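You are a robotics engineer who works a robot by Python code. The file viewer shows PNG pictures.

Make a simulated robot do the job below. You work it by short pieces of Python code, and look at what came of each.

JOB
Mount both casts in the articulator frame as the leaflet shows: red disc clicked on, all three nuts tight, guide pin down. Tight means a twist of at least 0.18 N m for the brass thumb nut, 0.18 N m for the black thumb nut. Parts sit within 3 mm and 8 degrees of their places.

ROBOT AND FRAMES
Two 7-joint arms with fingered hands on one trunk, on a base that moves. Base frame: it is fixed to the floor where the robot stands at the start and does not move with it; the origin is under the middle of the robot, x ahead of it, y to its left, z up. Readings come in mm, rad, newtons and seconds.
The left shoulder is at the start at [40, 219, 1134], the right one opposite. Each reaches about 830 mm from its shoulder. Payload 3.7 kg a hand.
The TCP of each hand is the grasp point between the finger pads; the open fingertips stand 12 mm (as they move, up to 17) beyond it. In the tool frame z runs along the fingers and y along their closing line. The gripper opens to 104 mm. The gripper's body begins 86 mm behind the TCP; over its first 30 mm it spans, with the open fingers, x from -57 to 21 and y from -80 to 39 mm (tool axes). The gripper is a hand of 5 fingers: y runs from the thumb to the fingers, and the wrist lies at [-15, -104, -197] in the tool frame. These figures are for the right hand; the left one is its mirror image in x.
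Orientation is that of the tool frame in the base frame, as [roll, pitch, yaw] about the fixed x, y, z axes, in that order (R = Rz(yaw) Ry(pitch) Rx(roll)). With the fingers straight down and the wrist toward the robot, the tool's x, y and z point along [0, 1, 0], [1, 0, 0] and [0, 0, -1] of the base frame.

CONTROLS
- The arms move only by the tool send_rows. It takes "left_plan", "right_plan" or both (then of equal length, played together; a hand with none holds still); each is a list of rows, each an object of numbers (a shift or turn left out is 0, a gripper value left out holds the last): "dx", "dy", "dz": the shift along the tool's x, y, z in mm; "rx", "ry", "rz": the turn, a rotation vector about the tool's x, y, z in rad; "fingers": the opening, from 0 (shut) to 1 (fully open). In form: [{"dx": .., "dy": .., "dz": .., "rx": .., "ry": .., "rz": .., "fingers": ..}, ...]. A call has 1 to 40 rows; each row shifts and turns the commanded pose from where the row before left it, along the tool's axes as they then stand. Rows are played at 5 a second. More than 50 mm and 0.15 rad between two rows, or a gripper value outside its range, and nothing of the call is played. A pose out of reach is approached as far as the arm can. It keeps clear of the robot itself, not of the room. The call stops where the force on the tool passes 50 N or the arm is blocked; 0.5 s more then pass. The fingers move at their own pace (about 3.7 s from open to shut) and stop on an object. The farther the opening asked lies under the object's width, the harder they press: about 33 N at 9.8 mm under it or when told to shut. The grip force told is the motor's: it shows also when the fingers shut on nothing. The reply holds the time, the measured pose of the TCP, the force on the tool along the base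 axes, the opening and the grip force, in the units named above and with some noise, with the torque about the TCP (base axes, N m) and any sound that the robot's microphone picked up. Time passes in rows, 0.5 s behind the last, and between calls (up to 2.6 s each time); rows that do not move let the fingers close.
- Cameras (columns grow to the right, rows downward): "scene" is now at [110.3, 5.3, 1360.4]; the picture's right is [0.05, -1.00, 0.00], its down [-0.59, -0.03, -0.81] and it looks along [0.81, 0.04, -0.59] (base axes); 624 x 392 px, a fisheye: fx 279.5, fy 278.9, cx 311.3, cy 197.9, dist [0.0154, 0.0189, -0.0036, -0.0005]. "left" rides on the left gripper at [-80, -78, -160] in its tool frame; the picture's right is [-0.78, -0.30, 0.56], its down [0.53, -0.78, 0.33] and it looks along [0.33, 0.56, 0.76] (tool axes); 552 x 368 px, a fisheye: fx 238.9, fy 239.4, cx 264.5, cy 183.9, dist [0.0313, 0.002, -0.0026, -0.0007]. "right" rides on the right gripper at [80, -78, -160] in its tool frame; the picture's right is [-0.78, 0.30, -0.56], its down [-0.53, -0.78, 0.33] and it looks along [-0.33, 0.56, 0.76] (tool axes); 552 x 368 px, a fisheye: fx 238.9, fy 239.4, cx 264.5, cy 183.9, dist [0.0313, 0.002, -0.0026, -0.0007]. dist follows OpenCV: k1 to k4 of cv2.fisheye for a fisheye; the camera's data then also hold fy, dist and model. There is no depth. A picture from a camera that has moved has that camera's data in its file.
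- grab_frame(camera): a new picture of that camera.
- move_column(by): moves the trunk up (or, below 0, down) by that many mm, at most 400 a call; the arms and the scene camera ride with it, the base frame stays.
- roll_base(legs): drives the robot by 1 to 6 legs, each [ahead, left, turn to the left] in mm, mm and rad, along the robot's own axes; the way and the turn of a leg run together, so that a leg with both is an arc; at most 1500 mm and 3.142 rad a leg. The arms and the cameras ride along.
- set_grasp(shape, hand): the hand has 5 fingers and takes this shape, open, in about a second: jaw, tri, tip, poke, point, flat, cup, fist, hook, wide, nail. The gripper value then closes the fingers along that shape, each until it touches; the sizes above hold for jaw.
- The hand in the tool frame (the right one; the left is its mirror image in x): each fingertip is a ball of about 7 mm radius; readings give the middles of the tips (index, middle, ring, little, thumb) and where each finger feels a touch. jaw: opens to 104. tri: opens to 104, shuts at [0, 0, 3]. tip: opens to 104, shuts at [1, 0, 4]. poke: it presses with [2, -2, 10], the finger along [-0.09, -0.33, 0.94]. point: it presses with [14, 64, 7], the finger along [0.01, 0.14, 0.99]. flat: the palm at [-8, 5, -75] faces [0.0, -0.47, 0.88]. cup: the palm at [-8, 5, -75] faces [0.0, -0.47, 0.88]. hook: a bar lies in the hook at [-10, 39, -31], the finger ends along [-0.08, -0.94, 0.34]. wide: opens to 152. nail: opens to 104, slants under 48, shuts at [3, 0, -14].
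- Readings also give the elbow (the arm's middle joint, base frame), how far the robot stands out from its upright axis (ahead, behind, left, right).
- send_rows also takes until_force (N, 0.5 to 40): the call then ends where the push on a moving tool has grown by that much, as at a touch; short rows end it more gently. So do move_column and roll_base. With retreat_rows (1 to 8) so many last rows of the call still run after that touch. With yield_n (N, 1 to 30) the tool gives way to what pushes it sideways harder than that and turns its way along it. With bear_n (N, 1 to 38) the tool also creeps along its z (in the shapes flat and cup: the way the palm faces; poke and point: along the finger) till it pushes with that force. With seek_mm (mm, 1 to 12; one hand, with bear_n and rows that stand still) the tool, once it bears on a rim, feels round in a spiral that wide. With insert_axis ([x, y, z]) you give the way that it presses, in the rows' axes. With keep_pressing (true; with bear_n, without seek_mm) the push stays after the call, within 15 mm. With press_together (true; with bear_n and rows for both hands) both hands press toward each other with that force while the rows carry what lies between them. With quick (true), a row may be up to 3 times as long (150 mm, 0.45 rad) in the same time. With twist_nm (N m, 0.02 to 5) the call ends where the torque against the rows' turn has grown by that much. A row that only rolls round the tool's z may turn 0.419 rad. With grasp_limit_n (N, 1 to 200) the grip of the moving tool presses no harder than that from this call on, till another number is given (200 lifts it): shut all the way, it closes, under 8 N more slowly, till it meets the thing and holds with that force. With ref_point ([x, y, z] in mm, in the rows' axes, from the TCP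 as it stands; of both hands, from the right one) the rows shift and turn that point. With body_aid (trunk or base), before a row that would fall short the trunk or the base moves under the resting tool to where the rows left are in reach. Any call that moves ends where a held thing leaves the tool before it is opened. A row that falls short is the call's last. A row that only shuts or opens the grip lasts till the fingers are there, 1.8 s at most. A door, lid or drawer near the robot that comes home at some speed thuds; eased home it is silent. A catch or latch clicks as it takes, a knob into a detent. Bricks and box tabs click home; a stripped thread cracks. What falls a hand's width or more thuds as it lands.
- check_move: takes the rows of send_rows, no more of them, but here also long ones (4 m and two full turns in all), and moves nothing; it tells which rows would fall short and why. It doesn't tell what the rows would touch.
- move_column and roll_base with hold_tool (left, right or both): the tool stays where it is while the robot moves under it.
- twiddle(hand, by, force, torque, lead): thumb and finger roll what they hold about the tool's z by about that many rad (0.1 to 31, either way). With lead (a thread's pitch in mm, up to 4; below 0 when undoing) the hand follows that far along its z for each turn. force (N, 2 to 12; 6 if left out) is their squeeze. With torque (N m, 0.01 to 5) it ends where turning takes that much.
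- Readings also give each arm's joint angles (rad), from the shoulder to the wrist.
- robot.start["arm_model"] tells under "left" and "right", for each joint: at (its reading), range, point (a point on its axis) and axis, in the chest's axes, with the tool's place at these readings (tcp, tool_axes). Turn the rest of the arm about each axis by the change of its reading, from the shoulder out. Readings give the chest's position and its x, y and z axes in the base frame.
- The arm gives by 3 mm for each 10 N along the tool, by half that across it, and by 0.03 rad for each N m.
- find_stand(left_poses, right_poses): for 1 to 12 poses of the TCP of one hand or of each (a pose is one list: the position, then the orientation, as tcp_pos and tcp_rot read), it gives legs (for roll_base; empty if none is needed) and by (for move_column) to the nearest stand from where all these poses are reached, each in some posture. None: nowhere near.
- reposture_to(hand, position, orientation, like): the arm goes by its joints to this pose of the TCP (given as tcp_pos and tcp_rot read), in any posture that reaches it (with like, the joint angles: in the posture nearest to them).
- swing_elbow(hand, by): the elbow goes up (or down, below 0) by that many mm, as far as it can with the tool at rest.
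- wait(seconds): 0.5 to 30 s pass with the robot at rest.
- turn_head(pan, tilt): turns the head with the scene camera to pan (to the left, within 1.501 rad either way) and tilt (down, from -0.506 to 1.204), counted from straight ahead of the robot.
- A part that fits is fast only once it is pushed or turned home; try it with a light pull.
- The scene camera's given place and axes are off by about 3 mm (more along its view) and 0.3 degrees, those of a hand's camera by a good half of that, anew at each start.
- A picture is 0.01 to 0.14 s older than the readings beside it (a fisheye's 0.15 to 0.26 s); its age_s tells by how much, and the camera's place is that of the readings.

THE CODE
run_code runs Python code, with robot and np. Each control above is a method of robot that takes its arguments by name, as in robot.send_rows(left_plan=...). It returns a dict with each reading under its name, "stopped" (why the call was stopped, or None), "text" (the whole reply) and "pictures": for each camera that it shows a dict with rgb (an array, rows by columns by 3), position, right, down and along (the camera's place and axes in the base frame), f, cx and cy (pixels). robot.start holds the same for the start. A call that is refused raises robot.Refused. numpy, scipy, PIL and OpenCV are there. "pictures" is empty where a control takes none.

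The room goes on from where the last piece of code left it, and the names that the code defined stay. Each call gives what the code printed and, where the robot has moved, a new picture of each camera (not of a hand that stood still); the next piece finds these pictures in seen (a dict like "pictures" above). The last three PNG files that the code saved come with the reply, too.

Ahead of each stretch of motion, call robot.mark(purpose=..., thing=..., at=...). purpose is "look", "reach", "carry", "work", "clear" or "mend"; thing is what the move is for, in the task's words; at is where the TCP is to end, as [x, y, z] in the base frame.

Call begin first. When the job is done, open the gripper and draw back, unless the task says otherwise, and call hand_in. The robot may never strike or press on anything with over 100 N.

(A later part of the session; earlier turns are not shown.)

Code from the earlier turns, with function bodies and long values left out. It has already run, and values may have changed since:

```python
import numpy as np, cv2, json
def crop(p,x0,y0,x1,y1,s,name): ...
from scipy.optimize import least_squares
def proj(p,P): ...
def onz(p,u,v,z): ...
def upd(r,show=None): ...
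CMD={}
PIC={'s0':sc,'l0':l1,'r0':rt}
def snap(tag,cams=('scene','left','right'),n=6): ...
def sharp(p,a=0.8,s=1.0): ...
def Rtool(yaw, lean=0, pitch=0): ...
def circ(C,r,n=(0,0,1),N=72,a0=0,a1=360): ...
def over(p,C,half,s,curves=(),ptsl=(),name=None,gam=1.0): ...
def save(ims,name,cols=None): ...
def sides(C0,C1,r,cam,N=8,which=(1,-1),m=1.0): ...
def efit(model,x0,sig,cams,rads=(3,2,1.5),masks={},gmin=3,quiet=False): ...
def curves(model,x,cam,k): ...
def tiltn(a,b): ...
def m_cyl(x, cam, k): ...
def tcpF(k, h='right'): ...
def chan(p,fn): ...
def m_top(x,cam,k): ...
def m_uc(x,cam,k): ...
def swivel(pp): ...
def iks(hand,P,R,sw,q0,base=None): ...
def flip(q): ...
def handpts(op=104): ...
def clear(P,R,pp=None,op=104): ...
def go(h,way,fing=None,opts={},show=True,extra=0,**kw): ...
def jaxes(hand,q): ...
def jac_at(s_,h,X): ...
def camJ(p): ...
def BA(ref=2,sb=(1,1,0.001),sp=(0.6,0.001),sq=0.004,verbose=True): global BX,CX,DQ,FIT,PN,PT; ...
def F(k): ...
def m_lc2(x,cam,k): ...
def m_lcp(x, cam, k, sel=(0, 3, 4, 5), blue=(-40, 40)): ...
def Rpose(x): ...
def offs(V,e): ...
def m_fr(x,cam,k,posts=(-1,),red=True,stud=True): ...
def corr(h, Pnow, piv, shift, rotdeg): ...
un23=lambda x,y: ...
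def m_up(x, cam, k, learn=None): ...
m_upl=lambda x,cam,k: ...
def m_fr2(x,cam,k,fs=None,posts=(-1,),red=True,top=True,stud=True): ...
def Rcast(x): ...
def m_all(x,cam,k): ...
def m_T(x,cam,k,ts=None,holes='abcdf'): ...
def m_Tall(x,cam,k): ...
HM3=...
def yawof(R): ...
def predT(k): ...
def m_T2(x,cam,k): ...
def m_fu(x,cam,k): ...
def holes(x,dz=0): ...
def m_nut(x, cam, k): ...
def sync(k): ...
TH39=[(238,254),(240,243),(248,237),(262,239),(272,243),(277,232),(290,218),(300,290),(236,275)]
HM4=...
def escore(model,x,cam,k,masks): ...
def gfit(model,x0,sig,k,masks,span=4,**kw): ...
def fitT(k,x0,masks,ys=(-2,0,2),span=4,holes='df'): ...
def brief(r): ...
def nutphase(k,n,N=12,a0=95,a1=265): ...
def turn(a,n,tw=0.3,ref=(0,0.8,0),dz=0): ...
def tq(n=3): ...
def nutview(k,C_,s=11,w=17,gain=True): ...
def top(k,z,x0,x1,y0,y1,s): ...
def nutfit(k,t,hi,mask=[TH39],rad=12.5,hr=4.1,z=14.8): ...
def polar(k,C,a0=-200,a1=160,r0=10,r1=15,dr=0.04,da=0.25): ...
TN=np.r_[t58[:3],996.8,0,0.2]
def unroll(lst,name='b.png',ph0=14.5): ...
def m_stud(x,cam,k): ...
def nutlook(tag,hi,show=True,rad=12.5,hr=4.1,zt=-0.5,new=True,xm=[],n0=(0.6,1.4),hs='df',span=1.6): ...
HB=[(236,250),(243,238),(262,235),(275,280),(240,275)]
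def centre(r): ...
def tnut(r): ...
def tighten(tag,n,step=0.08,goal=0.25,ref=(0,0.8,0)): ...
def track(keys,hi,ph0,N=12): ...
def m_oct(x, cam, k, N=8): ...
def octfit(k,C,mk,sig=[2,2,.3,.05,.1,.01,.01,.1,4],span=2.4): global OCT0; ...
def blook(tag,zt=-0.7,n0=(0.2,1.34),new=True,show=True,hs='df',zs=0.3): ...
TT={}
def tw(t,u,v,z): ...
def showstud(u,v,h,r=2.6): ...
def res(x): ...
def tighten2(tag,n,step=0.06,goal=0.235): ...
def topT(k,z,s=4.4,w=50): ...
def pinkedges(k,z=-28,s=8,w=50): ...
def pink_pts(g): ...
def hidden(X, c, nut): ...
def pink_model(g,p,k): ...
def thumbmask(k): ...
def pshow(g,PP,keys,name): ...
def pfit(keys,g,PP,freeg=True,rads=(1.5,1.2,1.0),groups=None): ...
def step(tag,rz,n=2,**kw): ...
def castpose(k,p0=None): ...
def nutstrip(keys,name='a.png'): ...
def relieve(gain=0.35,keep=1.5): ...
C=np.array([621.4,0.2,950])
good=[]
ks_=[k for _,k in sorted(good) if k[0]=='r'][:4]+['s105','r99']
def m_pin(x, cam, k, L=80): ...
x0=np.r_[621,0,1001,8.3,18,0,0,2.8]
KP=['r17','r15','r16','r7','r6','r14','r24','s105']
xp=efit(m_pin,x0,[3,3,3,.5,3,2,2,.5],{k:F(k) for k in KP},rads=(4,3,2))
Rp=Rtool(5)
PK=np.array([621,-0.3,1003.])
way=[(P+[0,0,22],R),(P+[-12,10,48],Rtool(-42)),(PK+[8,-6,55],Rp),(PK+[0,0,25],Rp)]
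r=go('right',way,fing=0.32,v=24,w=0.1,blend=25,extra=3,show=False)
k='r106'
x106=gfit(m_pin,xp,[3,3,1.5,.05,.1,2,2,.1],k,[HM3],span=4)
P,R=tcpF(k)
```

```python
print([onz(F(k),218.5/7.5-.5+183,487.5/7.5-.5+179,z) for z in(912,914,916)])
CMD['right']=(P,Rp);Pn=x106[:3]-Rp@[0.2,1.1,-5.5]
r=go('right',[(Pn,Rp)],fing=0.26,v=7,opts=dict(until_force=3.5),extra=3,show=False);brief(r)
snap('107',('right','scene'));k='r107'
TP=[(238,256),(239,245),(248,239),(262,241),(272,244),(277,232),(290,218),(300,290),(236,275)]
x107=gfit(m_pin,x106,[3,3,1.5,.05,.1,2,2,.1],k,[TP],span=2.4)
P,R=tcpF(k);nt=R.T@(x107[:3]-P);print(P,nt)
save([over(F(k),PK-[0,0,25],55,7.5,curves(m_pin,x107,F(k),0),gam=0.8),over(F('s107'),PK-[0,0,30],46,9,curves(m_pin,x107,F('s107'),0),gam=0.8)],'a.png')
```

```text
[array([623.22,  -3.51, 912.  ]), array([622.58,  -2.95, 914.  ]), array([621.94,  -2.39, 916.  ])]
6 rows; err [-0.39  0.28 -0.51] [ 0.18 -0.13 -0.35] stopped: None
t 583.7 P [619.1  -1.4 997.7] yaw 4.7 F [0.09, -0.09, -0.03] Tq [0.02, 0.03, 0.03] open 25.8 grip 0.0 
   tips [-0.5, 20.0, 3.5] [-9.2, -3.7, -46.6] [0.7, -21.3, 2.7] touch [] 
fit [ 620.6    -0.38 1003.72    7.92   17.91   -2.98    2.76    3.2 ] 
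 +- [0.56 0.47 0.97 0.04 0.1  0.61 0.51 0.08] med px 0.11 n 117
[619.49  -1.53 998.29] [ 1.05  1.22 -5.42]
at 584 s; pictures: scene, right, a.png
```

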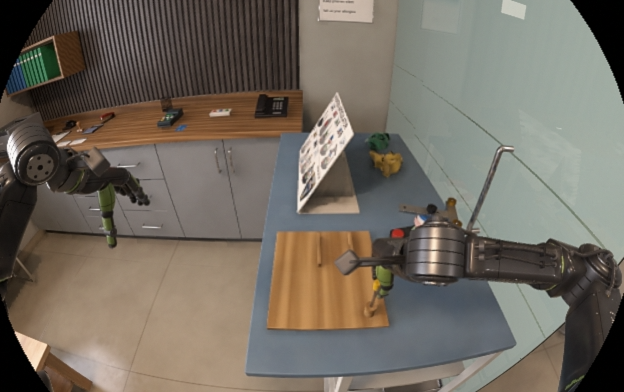

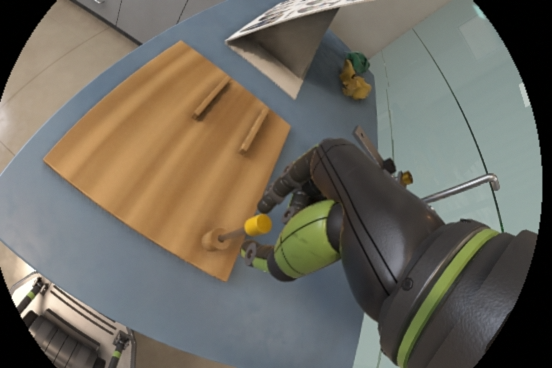

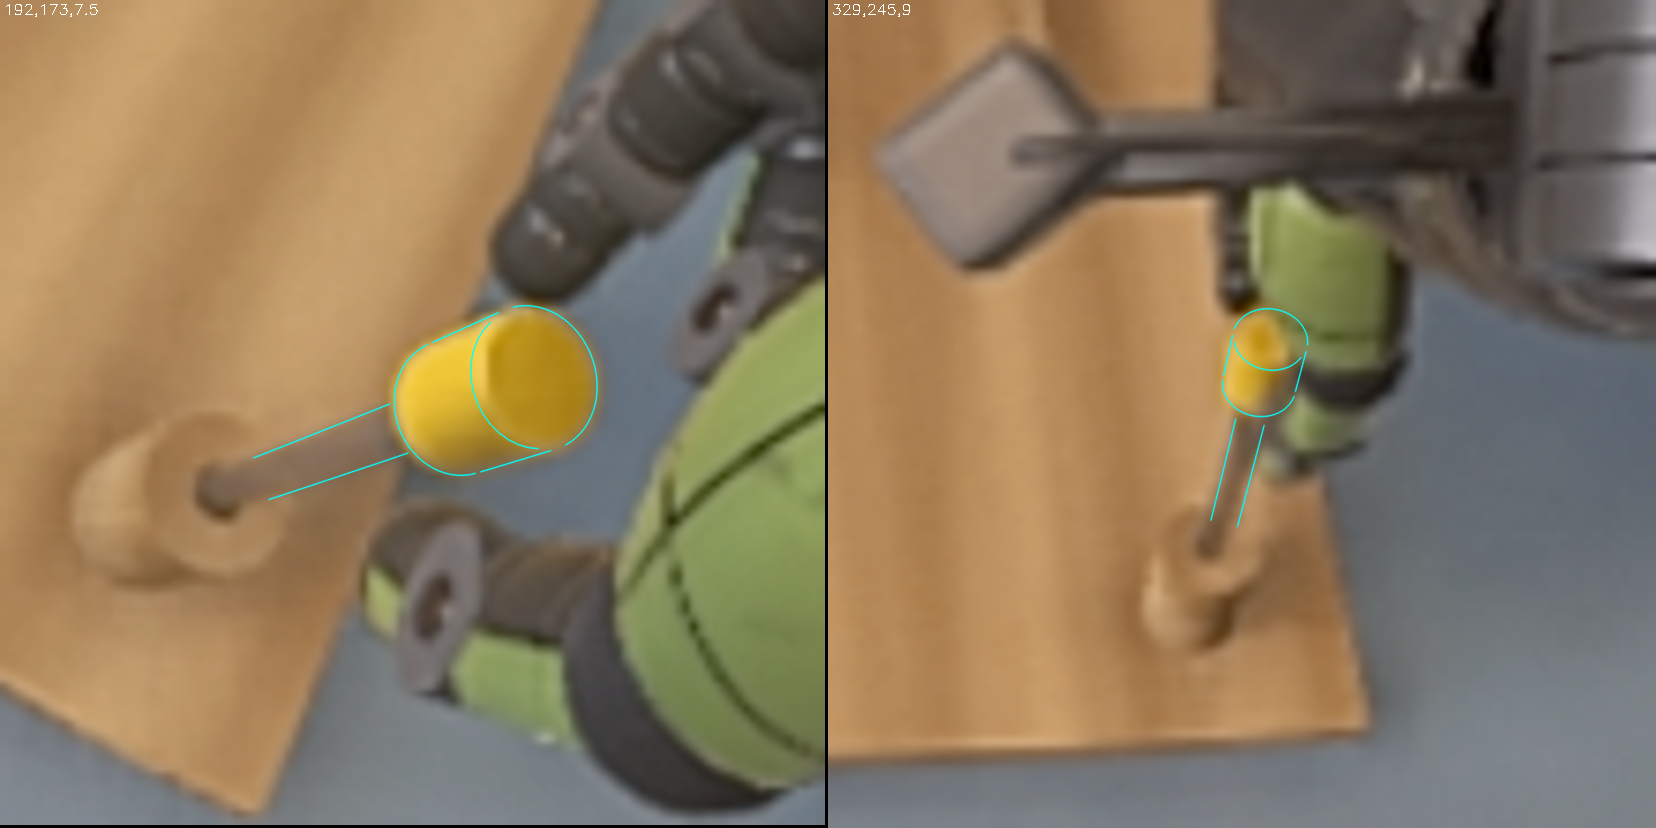

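```python
r=brief(upd(robot.send_rows(right_plan=[{'dx':0.7,'fingers':0.2},{'fingers':0},{},{},{}],grasp_limit_n=9)))
snap('108',('right',));k='r108';P,R=tcpF(k);x108=gfit(m_pin,x107,[3,3,1.5,.05,.1,2,2,.1],k,[TH39],span=1.6,quiet=True);print(R.T@(x108[:3]-P))
assert 11<r['right_opening']<17 and r['right_grasp_force']>3
sync('r108');P,R=CMD['right']
Hf=holes(TN)[4]
robot.mark(purpose='carry',thing='guide pin',at=[float(Hf[0]),float(Hf[1]),1015.0])
r=go('right',[(P+[0,0,48],Rp)],v=8,opts=dict(until_force=4),extra=2,show=False);brief(r)
snap('109',('right','scene','left'));k='r109';P,R=tcpF(k)
save([over(F(k),P-[0,0,45],50,8,[],gam=0.8),over(F('s109'),P-[0,0,55],40,10,[],gam=0.8)],'a.png')
```

```text
t 586.0 P [619.5   0.6 998.3] yaw 4.7 F [-0.02, 0.01, 0.21] Tq [0.03, 0.01, 0.03] open 12.2 grip 8.8 
   tips [0.2, 11.1, 4.0] [-8.1, -3.2, -57.0] [0.3, -14.1, 2.3] touch [[0.6, 6.9, 4.1], [-0.4, -7.8, 2.2]] 
[-1.69  0.22 -4.01]
8 rows; err [-1.77 -0.78 -0.36] [-0.05 -0.1   0.23] stopped: None
t 588.7 P [ 618.1   -0.8 1046.5] yaw 5.2 F [0.4, 0.09, 0.04] Tq [0.0, -0.04, 0.01] open 12.2 grip 8.4 
   tips [0.2, 11.1, 4.0] [-8.5, -2.1, -59.1] [0.3, -14.1, 2.3] touch [[-0.4, 7.1, 4.0], [0.1, -7.8, 3.4]]
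at 589 s; pictures: scene, right, a.png
```

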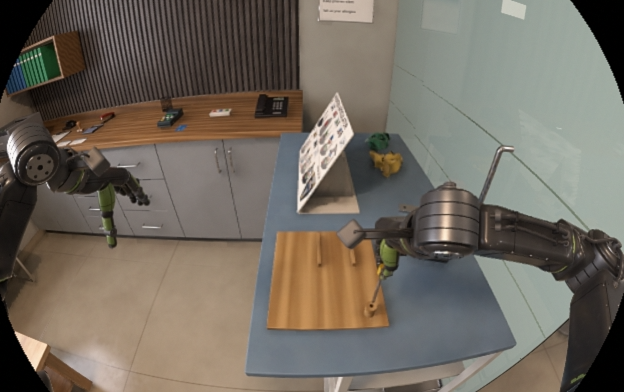

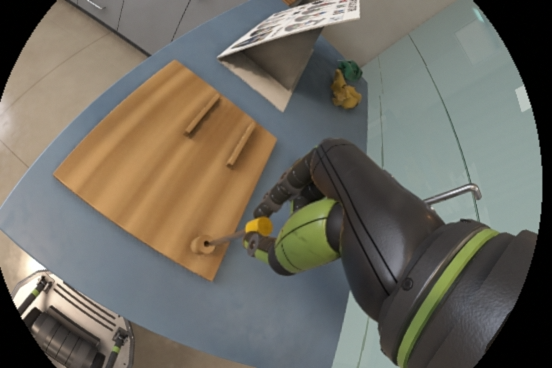

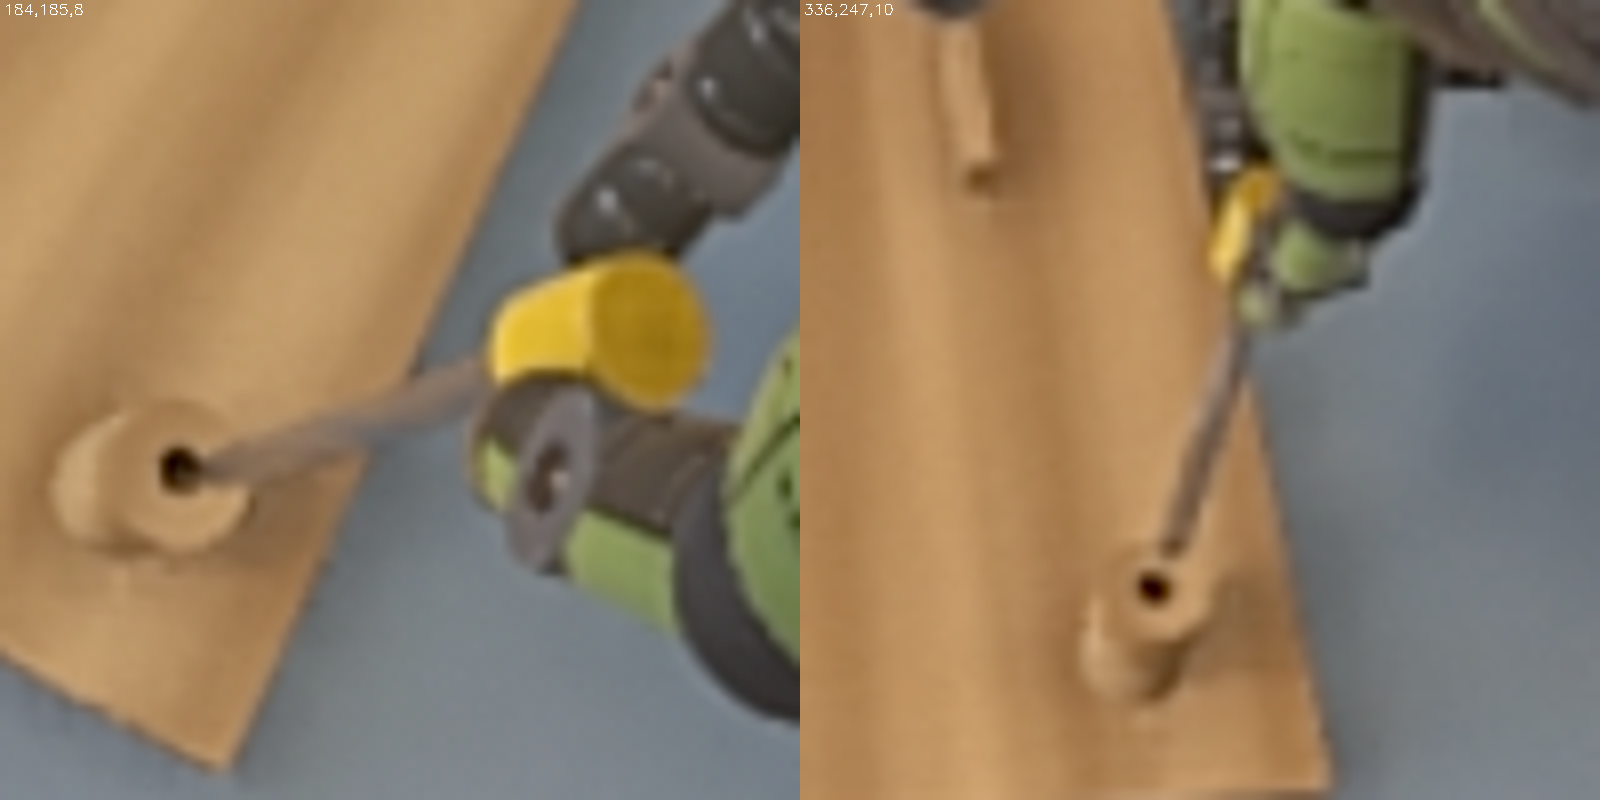

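```python
def px(x,y,x0,y0,s): return np.array([(x+.5)/s-.5+x0,(y+.5)/s-.5+y0])
def tri2(obs,X0):
    s=least_squares(lambda X:np.concatenate([proj(c,X)-uv for c,uv in obs]),X0);return s.x,s.fun
h_r,h_s=px(180,468,184,185,8),px(353,587,336,247,10);t_r,t_s=px(200,468,184,185,8),px(370,546,336,247,10)
Xh,f=tri2([(F('r109'),h_r),(F('s109'),h_s)],[621,0,915]);print('holder',Xh,f)
Xh2=onz(F('r109'),*h_r,916);ds=h_s-proj(F('s109'),Xh2);print(Xh2,ds)
for dd in(ds*0,ds):
    Xt,f=tri2([(F('r109'),t_r),(F('s109'),t_s-dd)],[621,0,935]);print('tip',Xt,f,R.T@(Xt-P))
for z in(106,110,114): print(z,R.T@(onz(F('r109'),*t_r,P[2]-z)-P))
TP2=[(240,250),(242,236),(250,229),(262,230),(272,236),(277,232),(290,218),(300,290),(236,275)]
x109=gfit(m_pin,np.r_[P+R@[0,0.5,-5.4],7.92,17.9,0,0,3.15],[2,2,1,.05,.1,2,2,.1],k,[TP2],span=1.6);print(R.T@(x109[:3]-P))
print(proj(F('l109'),Xt),proj(F('l109'),holes(TN)[4]))
crop(sharp(PIC['l109']),0,0,552,368,2,'b.png')
over(F(k),P-[0,0,45],45,10,curves(m_pin,x109,F(k),0),name='a.png',gam=0.8);
```

```text
holder [622.27  -0.71 918.37] [ 0.2   0.09 -0.35  0.08]
[622.95  -1.02 916.  ] [ 0.42 -0.39]
tip [616.67   2.16 942.55] [ 0.7   0.28 -1.26  0.33] [  2.53  -2.62 103.76]
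tip [617.28   1.86 940.46] [ 0.5   0.2  -0.9   0.23] [  2.18  -2.05 105.85]
106 [  2.8   -2.08 106.  ]
110 [  1.64  -0.93 110.  ]
114 [  0.48   0.23 114.  ]
fit [ 620.4    -1.69 1050.43    7.86   17.87    0.96   -0.61    3.19] 
 +- [0.51 0.41 0.81 0.05 0.1  0.87 0.72 0.08] med px 0.21 n 87
[-1.78  0.68 -4.12]
[551.62  94.94] [481.08 -16.59]
at 589 s; pictures: b.png, a.png
```

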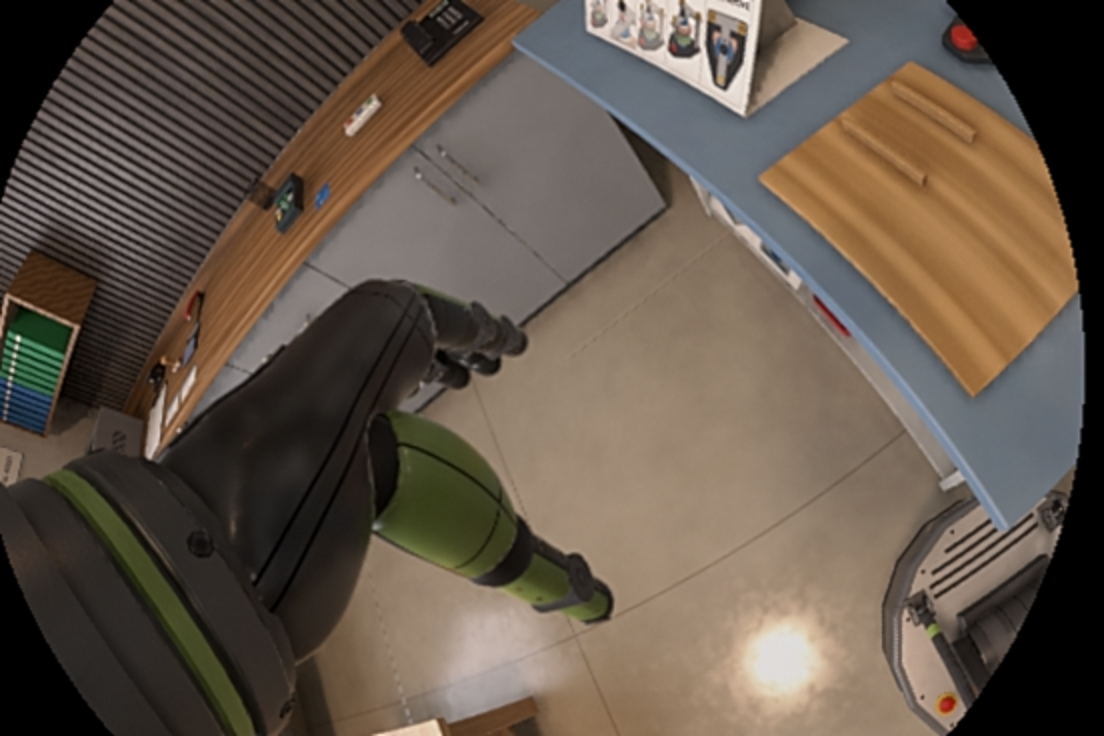

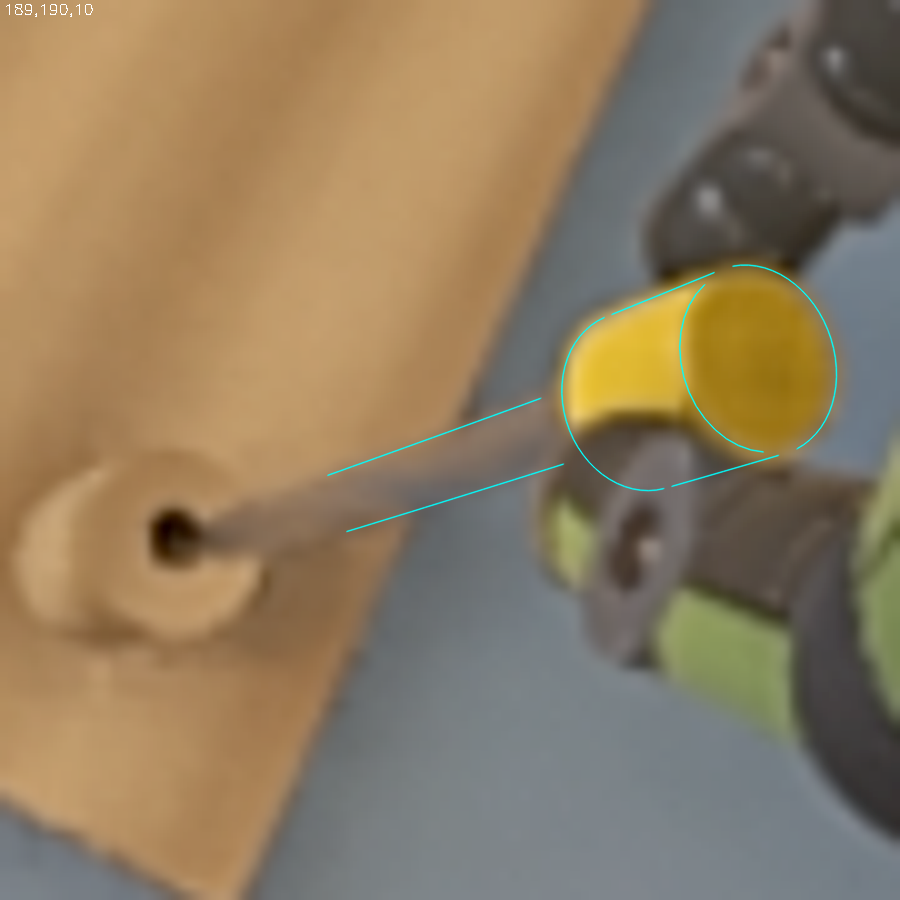

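```python
TIP=np.array([0.8,-0.5,110.5]);Rq=Rtool(3)
Hf=holes(TN)[4];Ph=Hf+[0,0,12]-Rq@TIP;print(Ph,clear(Ph,Rq),clear(Ph+[-40,20,15],Rq))
sync('r109');P=CMD['right'][0]
r=go('right',[(P+[20,-8,70],Rp),(Ph+[-25,11,20],Rq),(Ph,Rq)],v=18,blend=40,extra=3,show=False);brief(r)
snap('110',('right','scene'));k='r110';P,R=tcpF(k)
PM=[(205,238),(250,218),(255,232),(208,250)]
t110=fitT(k,TN,[HM4,HB,PM],ys=(-0.5,0,0.5));TT[k]=t110;print(t110,R.T@(holes(t110)[4]-P))
save([over(F(k),P-[0,0,100],60,7,curves(m_T,t110,F(k),0),gam=0.8),over(F('s110'),P-[0,0,95],42,10,curves(m_T,t110,F('s110'),0),gam=0.8)],'a.png')
save([over(F(k),P-[0,0,112],20,21,[],gam=0.8),over(F('s110'),P-[0,0,112],20,21,[],gam=0.8)],'b.png')
```

```text
[ 861.89 -106.43 1119.06] {'leaflet': 120, 'pin': 223, 'posts': 131, 'glass': 226, 'handle': 203, 'uc': 295, 'zmin': 1107} {'leaflet': 125, 'pin': 194, 'posts': 152, 'glass': 248, 'handle': 233, 'uc': 277, 'zmin': 1122}
20 rows; err [ 0.41 -2.17 -0.76] [ 0.35 -0.19 -0.07] stopped: None
t 593.4 P [ 862.3 -108.6 1118.3] yaw 2.9 F [0.16, -0.12, -0.2] Tq [-0.01, -0.02, -0.02] open 12.2 grip 9.2 
   tips [0.2, 11.1, 4.0] [-8.5, -2.1, -59.1] [0.3, -14.1, 2.3] touch [[0.3, 7.2, 4.2], [0.6, -8.6, 2.9]] 
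[ 846.47 -173.62  -12.56  996.82    0.02    0.13] [  3.71  -2.   121.14]
at 593 s; pictures: scene, right, a.png, b.png
```

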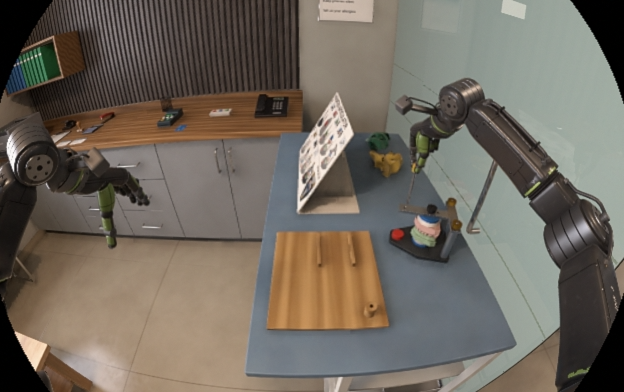

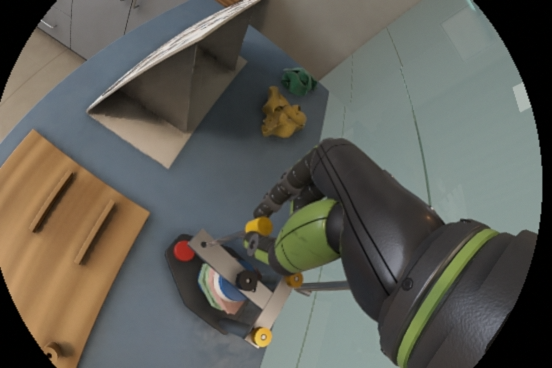

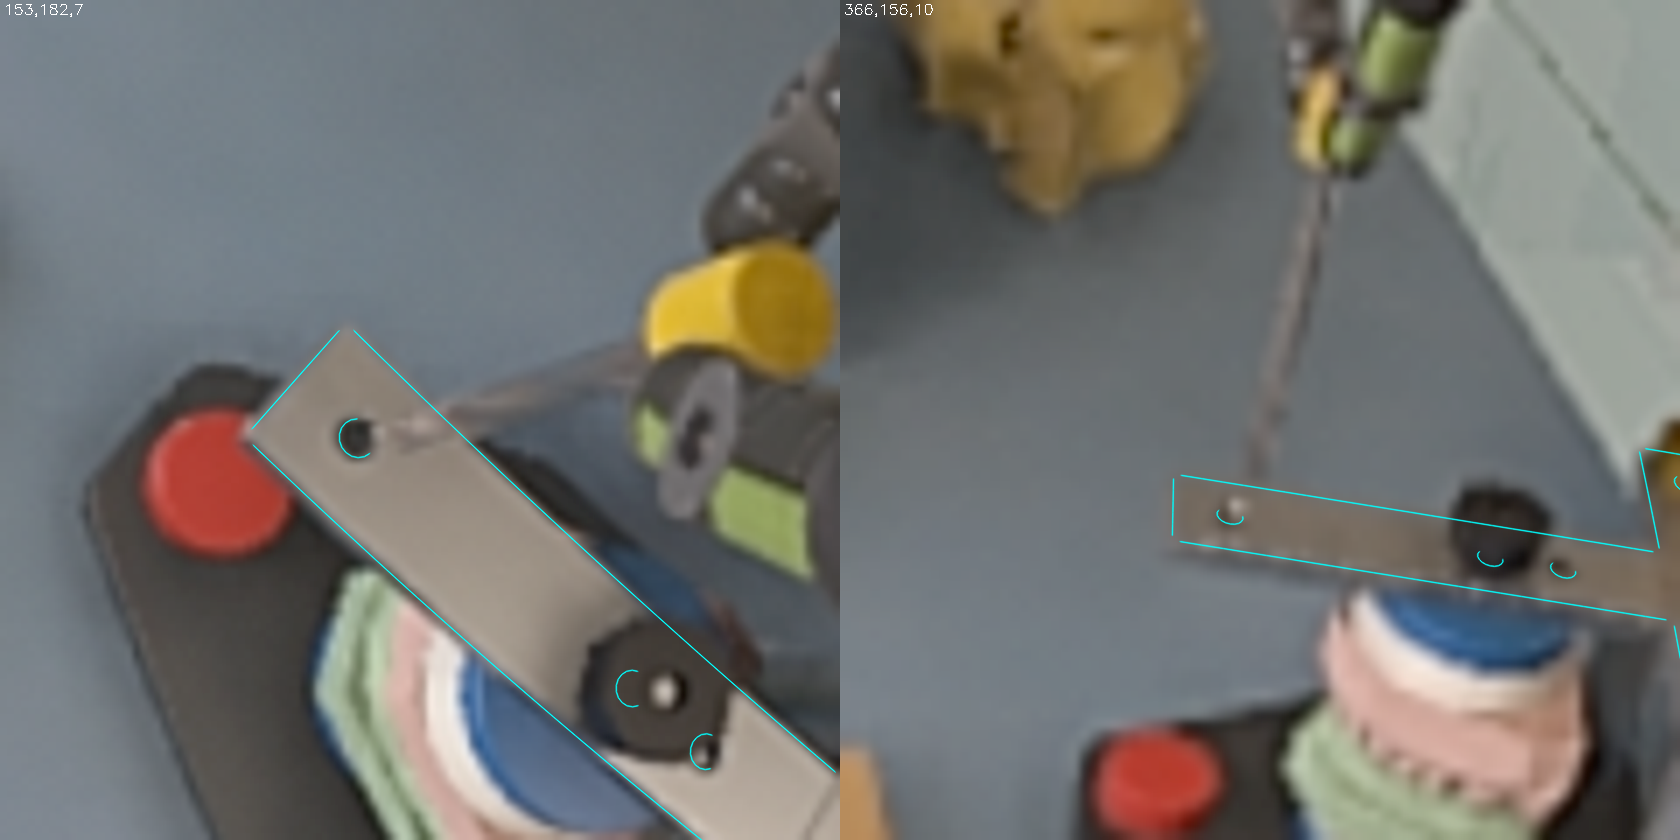

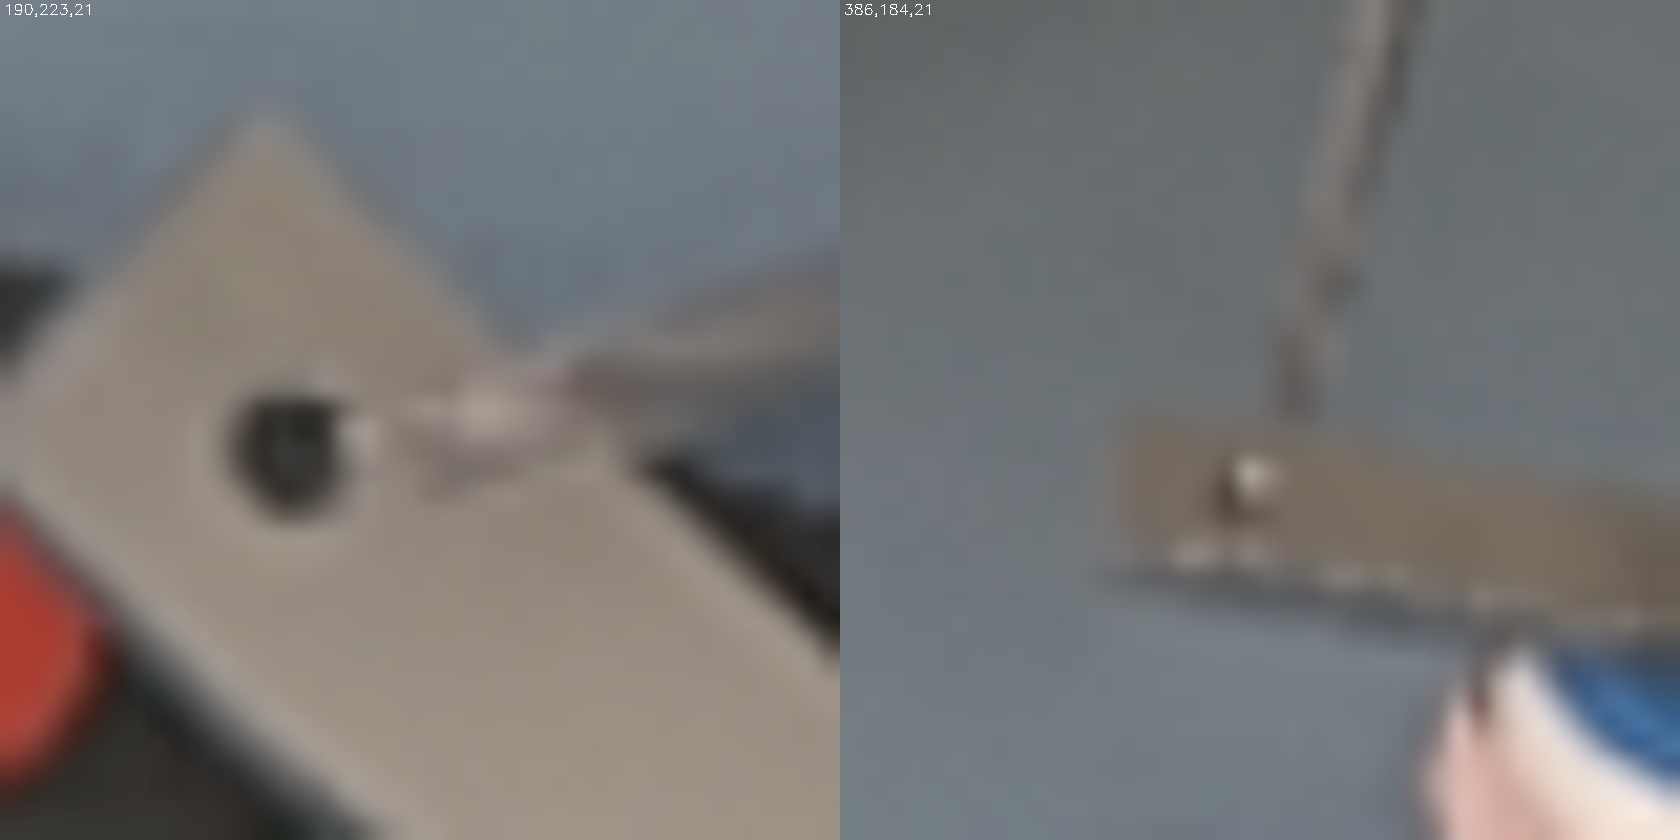

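```python
Hf=holes(t110)[4];t_r=px(435,455,190,223,21);print('hole px',proj(F(k),Hf),px(297,455,190,223,21))
ds=px(405,485,386,184,21)-proj(F('s110'),Hf);print('scene offset',ds)
a,b=px(458,400,386,184,21)-ds,px(545,0,386,184,21)-ds;n_=np.array([b[1]-a[1],a[0]-b[0]]);n_/=np.linalg.norm(n_)
for z in(104,106,108,110,112,114):
    X=onz(F(k),*t_r,P[2]-z);print(z,'tip in tool',R.T@(X-P),'tip-hole',X-Hf,'scene miss px',round(n_@(proj(F('s110'),X)-a),2),(proj(F('s110'),X)+ds-[386,184]+.5)*21)
x110=gfit(m_pin,np.r_[P+R@[-1.5,0.5,-5],7.92,17.9,0,0,3.15],[2,2,.5,.05,.1,2,2,.1],k,[TP2],span=0.8);print(R.T@(x110[:3]-P),x110[:3]-Hf)
```

```text
hole px [203.59 244.11] [203.67 244.19]
scene offset [ 0.31 -0.47]
104 tip in tool [  0.95  -2.89 104.  ] tip-hole [-0.76 -2.84 17.14] scene miss px 0.28 [457.28 378.64]
106 tip in tool [  0.35  -2.31 106.  ] tip-hole [-0.15 -3.4  15.14] scene miss px 0.18 [457.18 388.85]
108 tip in tool [ -0.24  -1.73 108.  ] tip-hole [ 0.46 -3.96 13.14] scene miss px 0.08 [457.08 399.01]
110 tip in tool [ -0.84  -1.16 110.  ] tip-hole [ 1.07 -4.53 11.14] scene miss px -0.02 [456.98 409.11]
112 tip in tool [ -1.44  -0.58 112.  ] tip-hole [ 1.67 -5.09  9.14] scene miss px -0.11 [456.88 419.17]
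114 tip in tool [ -2.04  -0.   114.  ] tip-hole [ 2.28 -5.65  7.14] scene miss px -0.21 [456.77 429.17]
fit [ 864.13 -110.52 1122.41    7.87   17.87   -0.58   -0.      3.06] 
 +- [0.33 0.28 0.47 0.05 0.1  0.86 0.79 0.09] med px 0.18 n 87
[-1.39  0.26 -4.62] [  2.44  -5.23 125.75]
at 593 s; pictures: none, as the robot has not moved
```

```python
CMD['right']=(P,Rq);Pc=P+[-1.0,4.5,-7.5]
r=go('right',[(Pc,Rq)],v=2.5,extra=3,show=False);brief(r)
def pinlook(tag):
    k='r'+tag;snap(tag,('right','scene'));P,R=tcpF(k)
    t=fitT(k,TN,[HM4,HB,PM],ys=(0,));TT[k]=t;Hf=holes(t)[4];print(t,'hole in tool',R.T@(Hf-P))
    x=gfit(m_pin,np.r_[P+R@[-1.4,0.3,-4.7],7.9,17.9,0,0,3.1],[2,2,.5,.05,.1,2,2,.1],k,[TP2],span=0.8,quiet=True);print('knob in tool',R.T@(x[:3]-P),'knob-hole',x[:3]-Hf,'tilt',x[5:7])
    save([over(F(k),Hf+[0,0,10],26,16,[],gam=0.8),over(F('s'+tag),Hf+[0,0,10],26,16,[],gam=0.8)],'b.png');return t,x
TN[:3]=t110[:3];t111,x111=pinlook('111')
```

```text
6 rows; err [-0.1   0.64  0.9 ] [ 0.35 -0.07 -0.07] stopped: None
t 595.3 P [ 862.7 -104.  1111.2] yaw 2.9 F [-0.18, 0.28, 0.02] Tq [0.0, 0.0, -0.02] open 12.2 grip 9.3 
   tips [0.2, 11.1, 4.0] [-8.5, -2.1, -59.1] [0.3, -14.1, 2.3] touch [[-0.3, 7.1, 4.1], [-0.7, -8.4, 2.0]] 
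[ 846.46 -173.57  -12.61  997.55    0.06    0.22] hole in tool [ -0.72  -1.26 113.5 ]
knob in tool [-1.68  0.59 -4.38] knob-hole [  1.82  -1.29 117.87] tilt [ 1.06 -1.03]
at 595 s; pictures: scene, right, b.png
```

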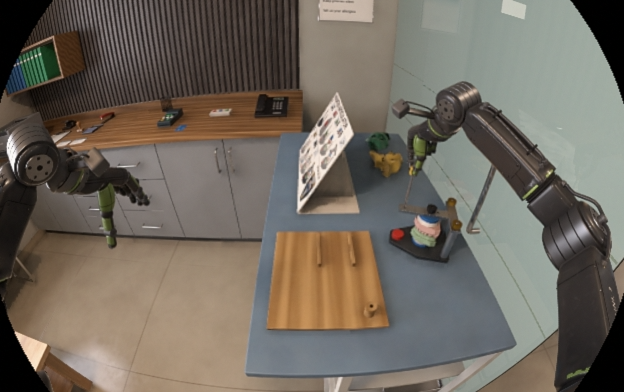

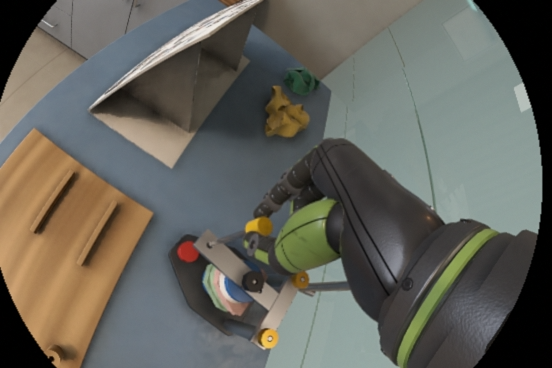

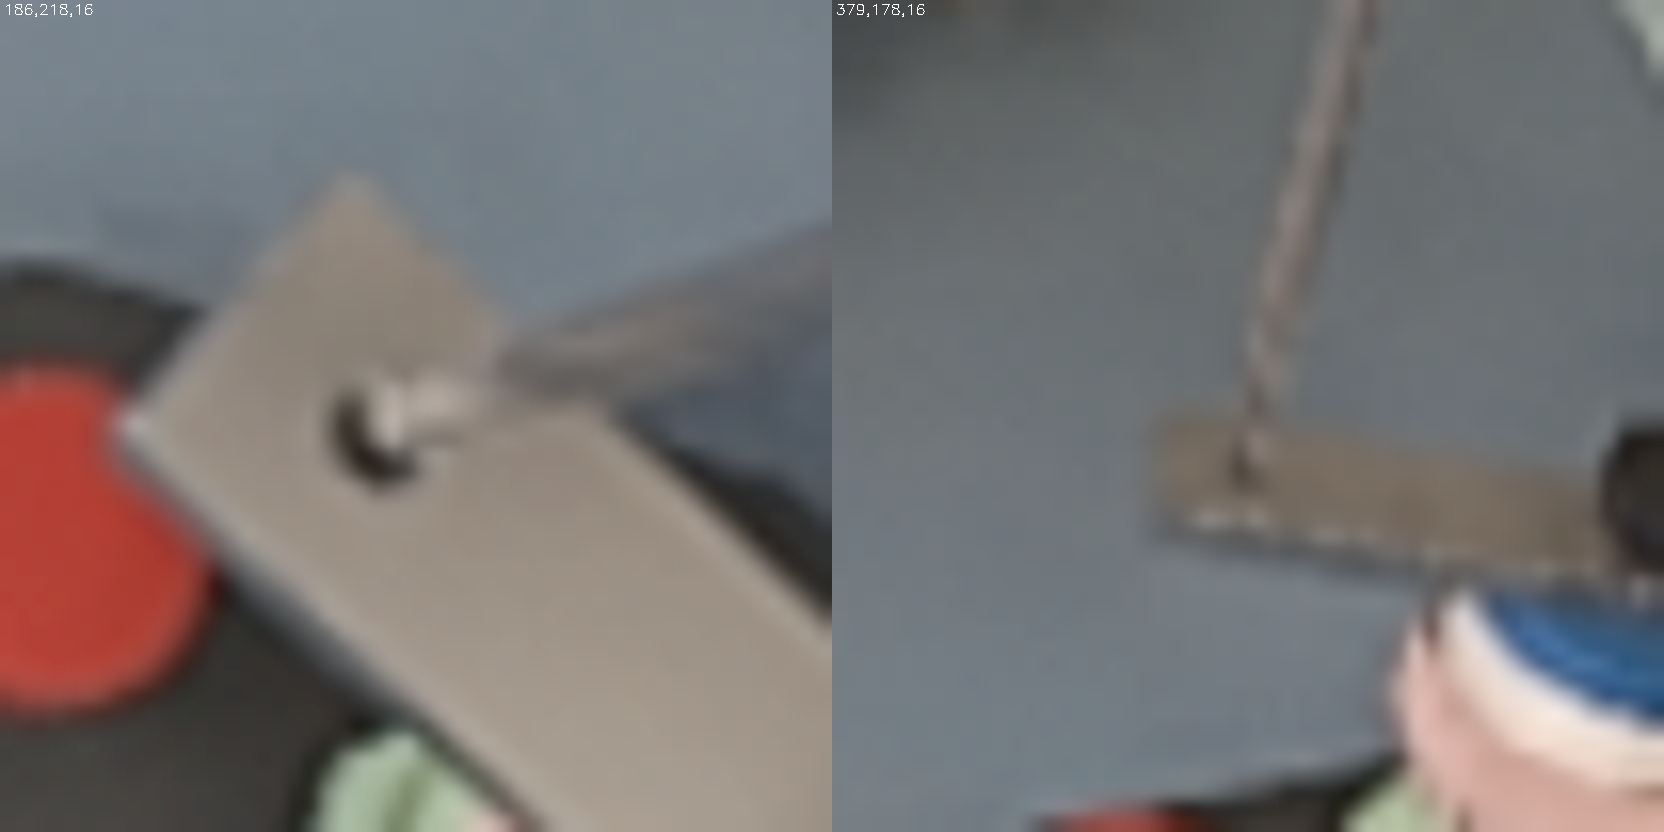

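```python
Pc=CMD['right'][0]+[-0.4,-0.2,0]
r=go('right',[(Pc-[0,0,1.5],Rq),(Pc-[0,0,22],Rq)],v=2.2,blend=0.7,opts=dict(until_force=3.0),extra=2,show=False);brief(r)
t112,x112=pinlook('112')
```

```text
12 rows; err [-0.2   1.54  0.  ] [ 0.35 -0.07 -0.07] stopped: None
t 598.5 P [ 862.2 -103.3 1088.3] yaw 2.9 F [-0.2, 0.15, 0.03] Tq [0.01, 0.0, 0.03] open 12.1 grip 8.4 
   tips [0.2, 11.1, 4.0] [-8.5, -2.1, -59.1] [0.5, -14.0, 2.7] touch [[0.8, 6.9, 3.8], [0.0, -8.3, 2.9]] 
[ 845.65 -173.77  -12.73  996.05    0.12    0.12] hole in tool [-1.78 -0.28 91.49]
knob in tool [-1.13  0.43 -4.39] knob-hole [ 0.67  0.42 95.88] tilt [ 1.06 -0.82]
at 599 s; pictures: scene, right, b.png
```

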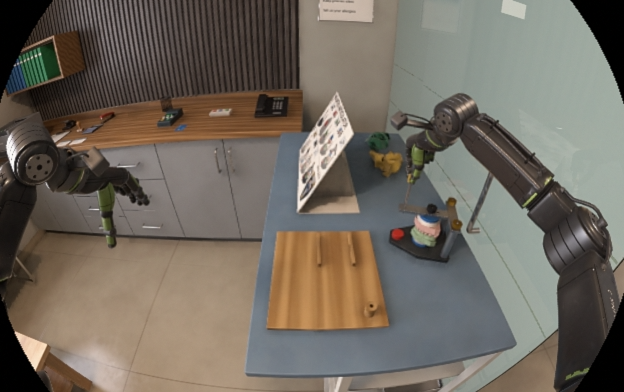

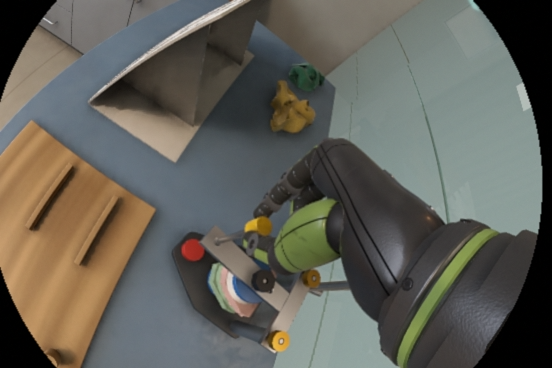

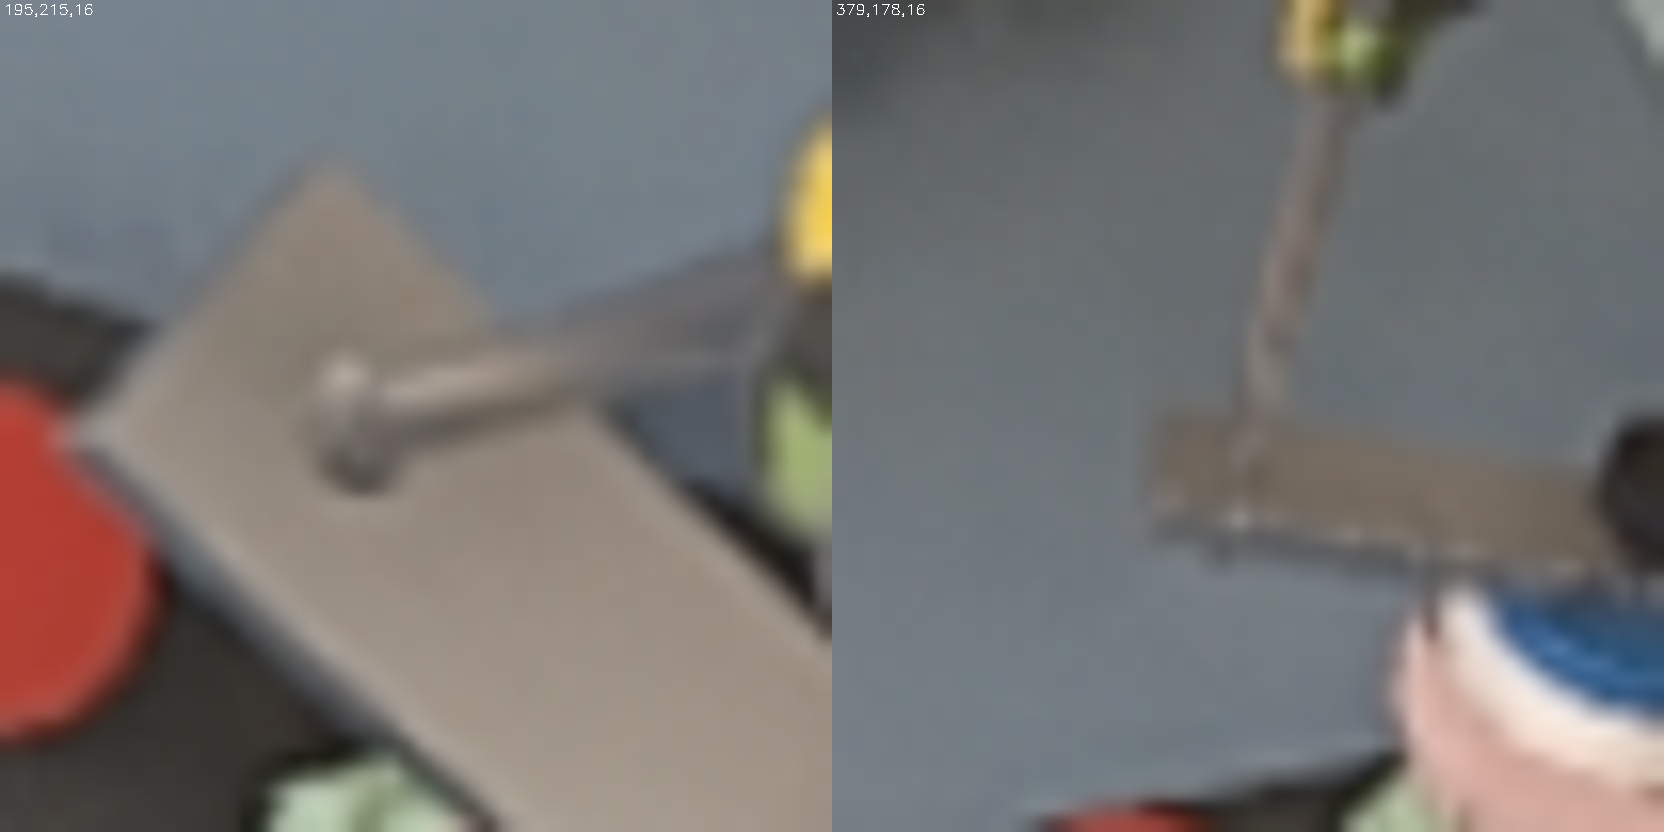

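```python
Pc=CMD['right'][0]+[-0.5,-0.2,-65]
r=go('right',[(Pc,Rq)],v=5,opts=dict(until_force=3.2),extra=3,show=False);brief(r)
t113,x113=pinlook('113');k='r113'
D=tw(t113,0.3,69.9,-90.3);print(D)
save([over(F(k),D+[0,0,25],40,10.5,[circ(D,16),circ(D,3)],gam=0.8),over(F('s113'),D+[0,0,40],35,12,[circ(D,16),circ(D,3)],gam=0.8)],'b.png')
```

```text
15 rows; err [-2.2   1.14  1.  ] [ 0.35 -0.07 -0.07] stopped: None
t 602.3 P [ 859.7 -103.9 1024.3] yaw 2.9 F [0.01, 0.08, -0.03] Tq [-0.03, 0.01, 0.02] open 11.5 grip 9.4 
   tips [0.2, 11.1, 4.0] [-8.5, -2.1, -59.1] [0.5, -14.0, 2.7] touch [[0.4, 7.0, 4.0], [0.3, -8.8, 2.8]] 
[ 845.9  -175.38  -12.36  996.98    0.11    0.07] hole in tool [-1.23 -0.02 27.33]
knob in tool [-1.39  0.22 -4.36] knob-hole [ 0.29 -0.2  31.68] tilt [ 0.13 -0.91]
[ 860.99 -107.27  906.57]
at 602 s; pictures: scene, right, b.png
```

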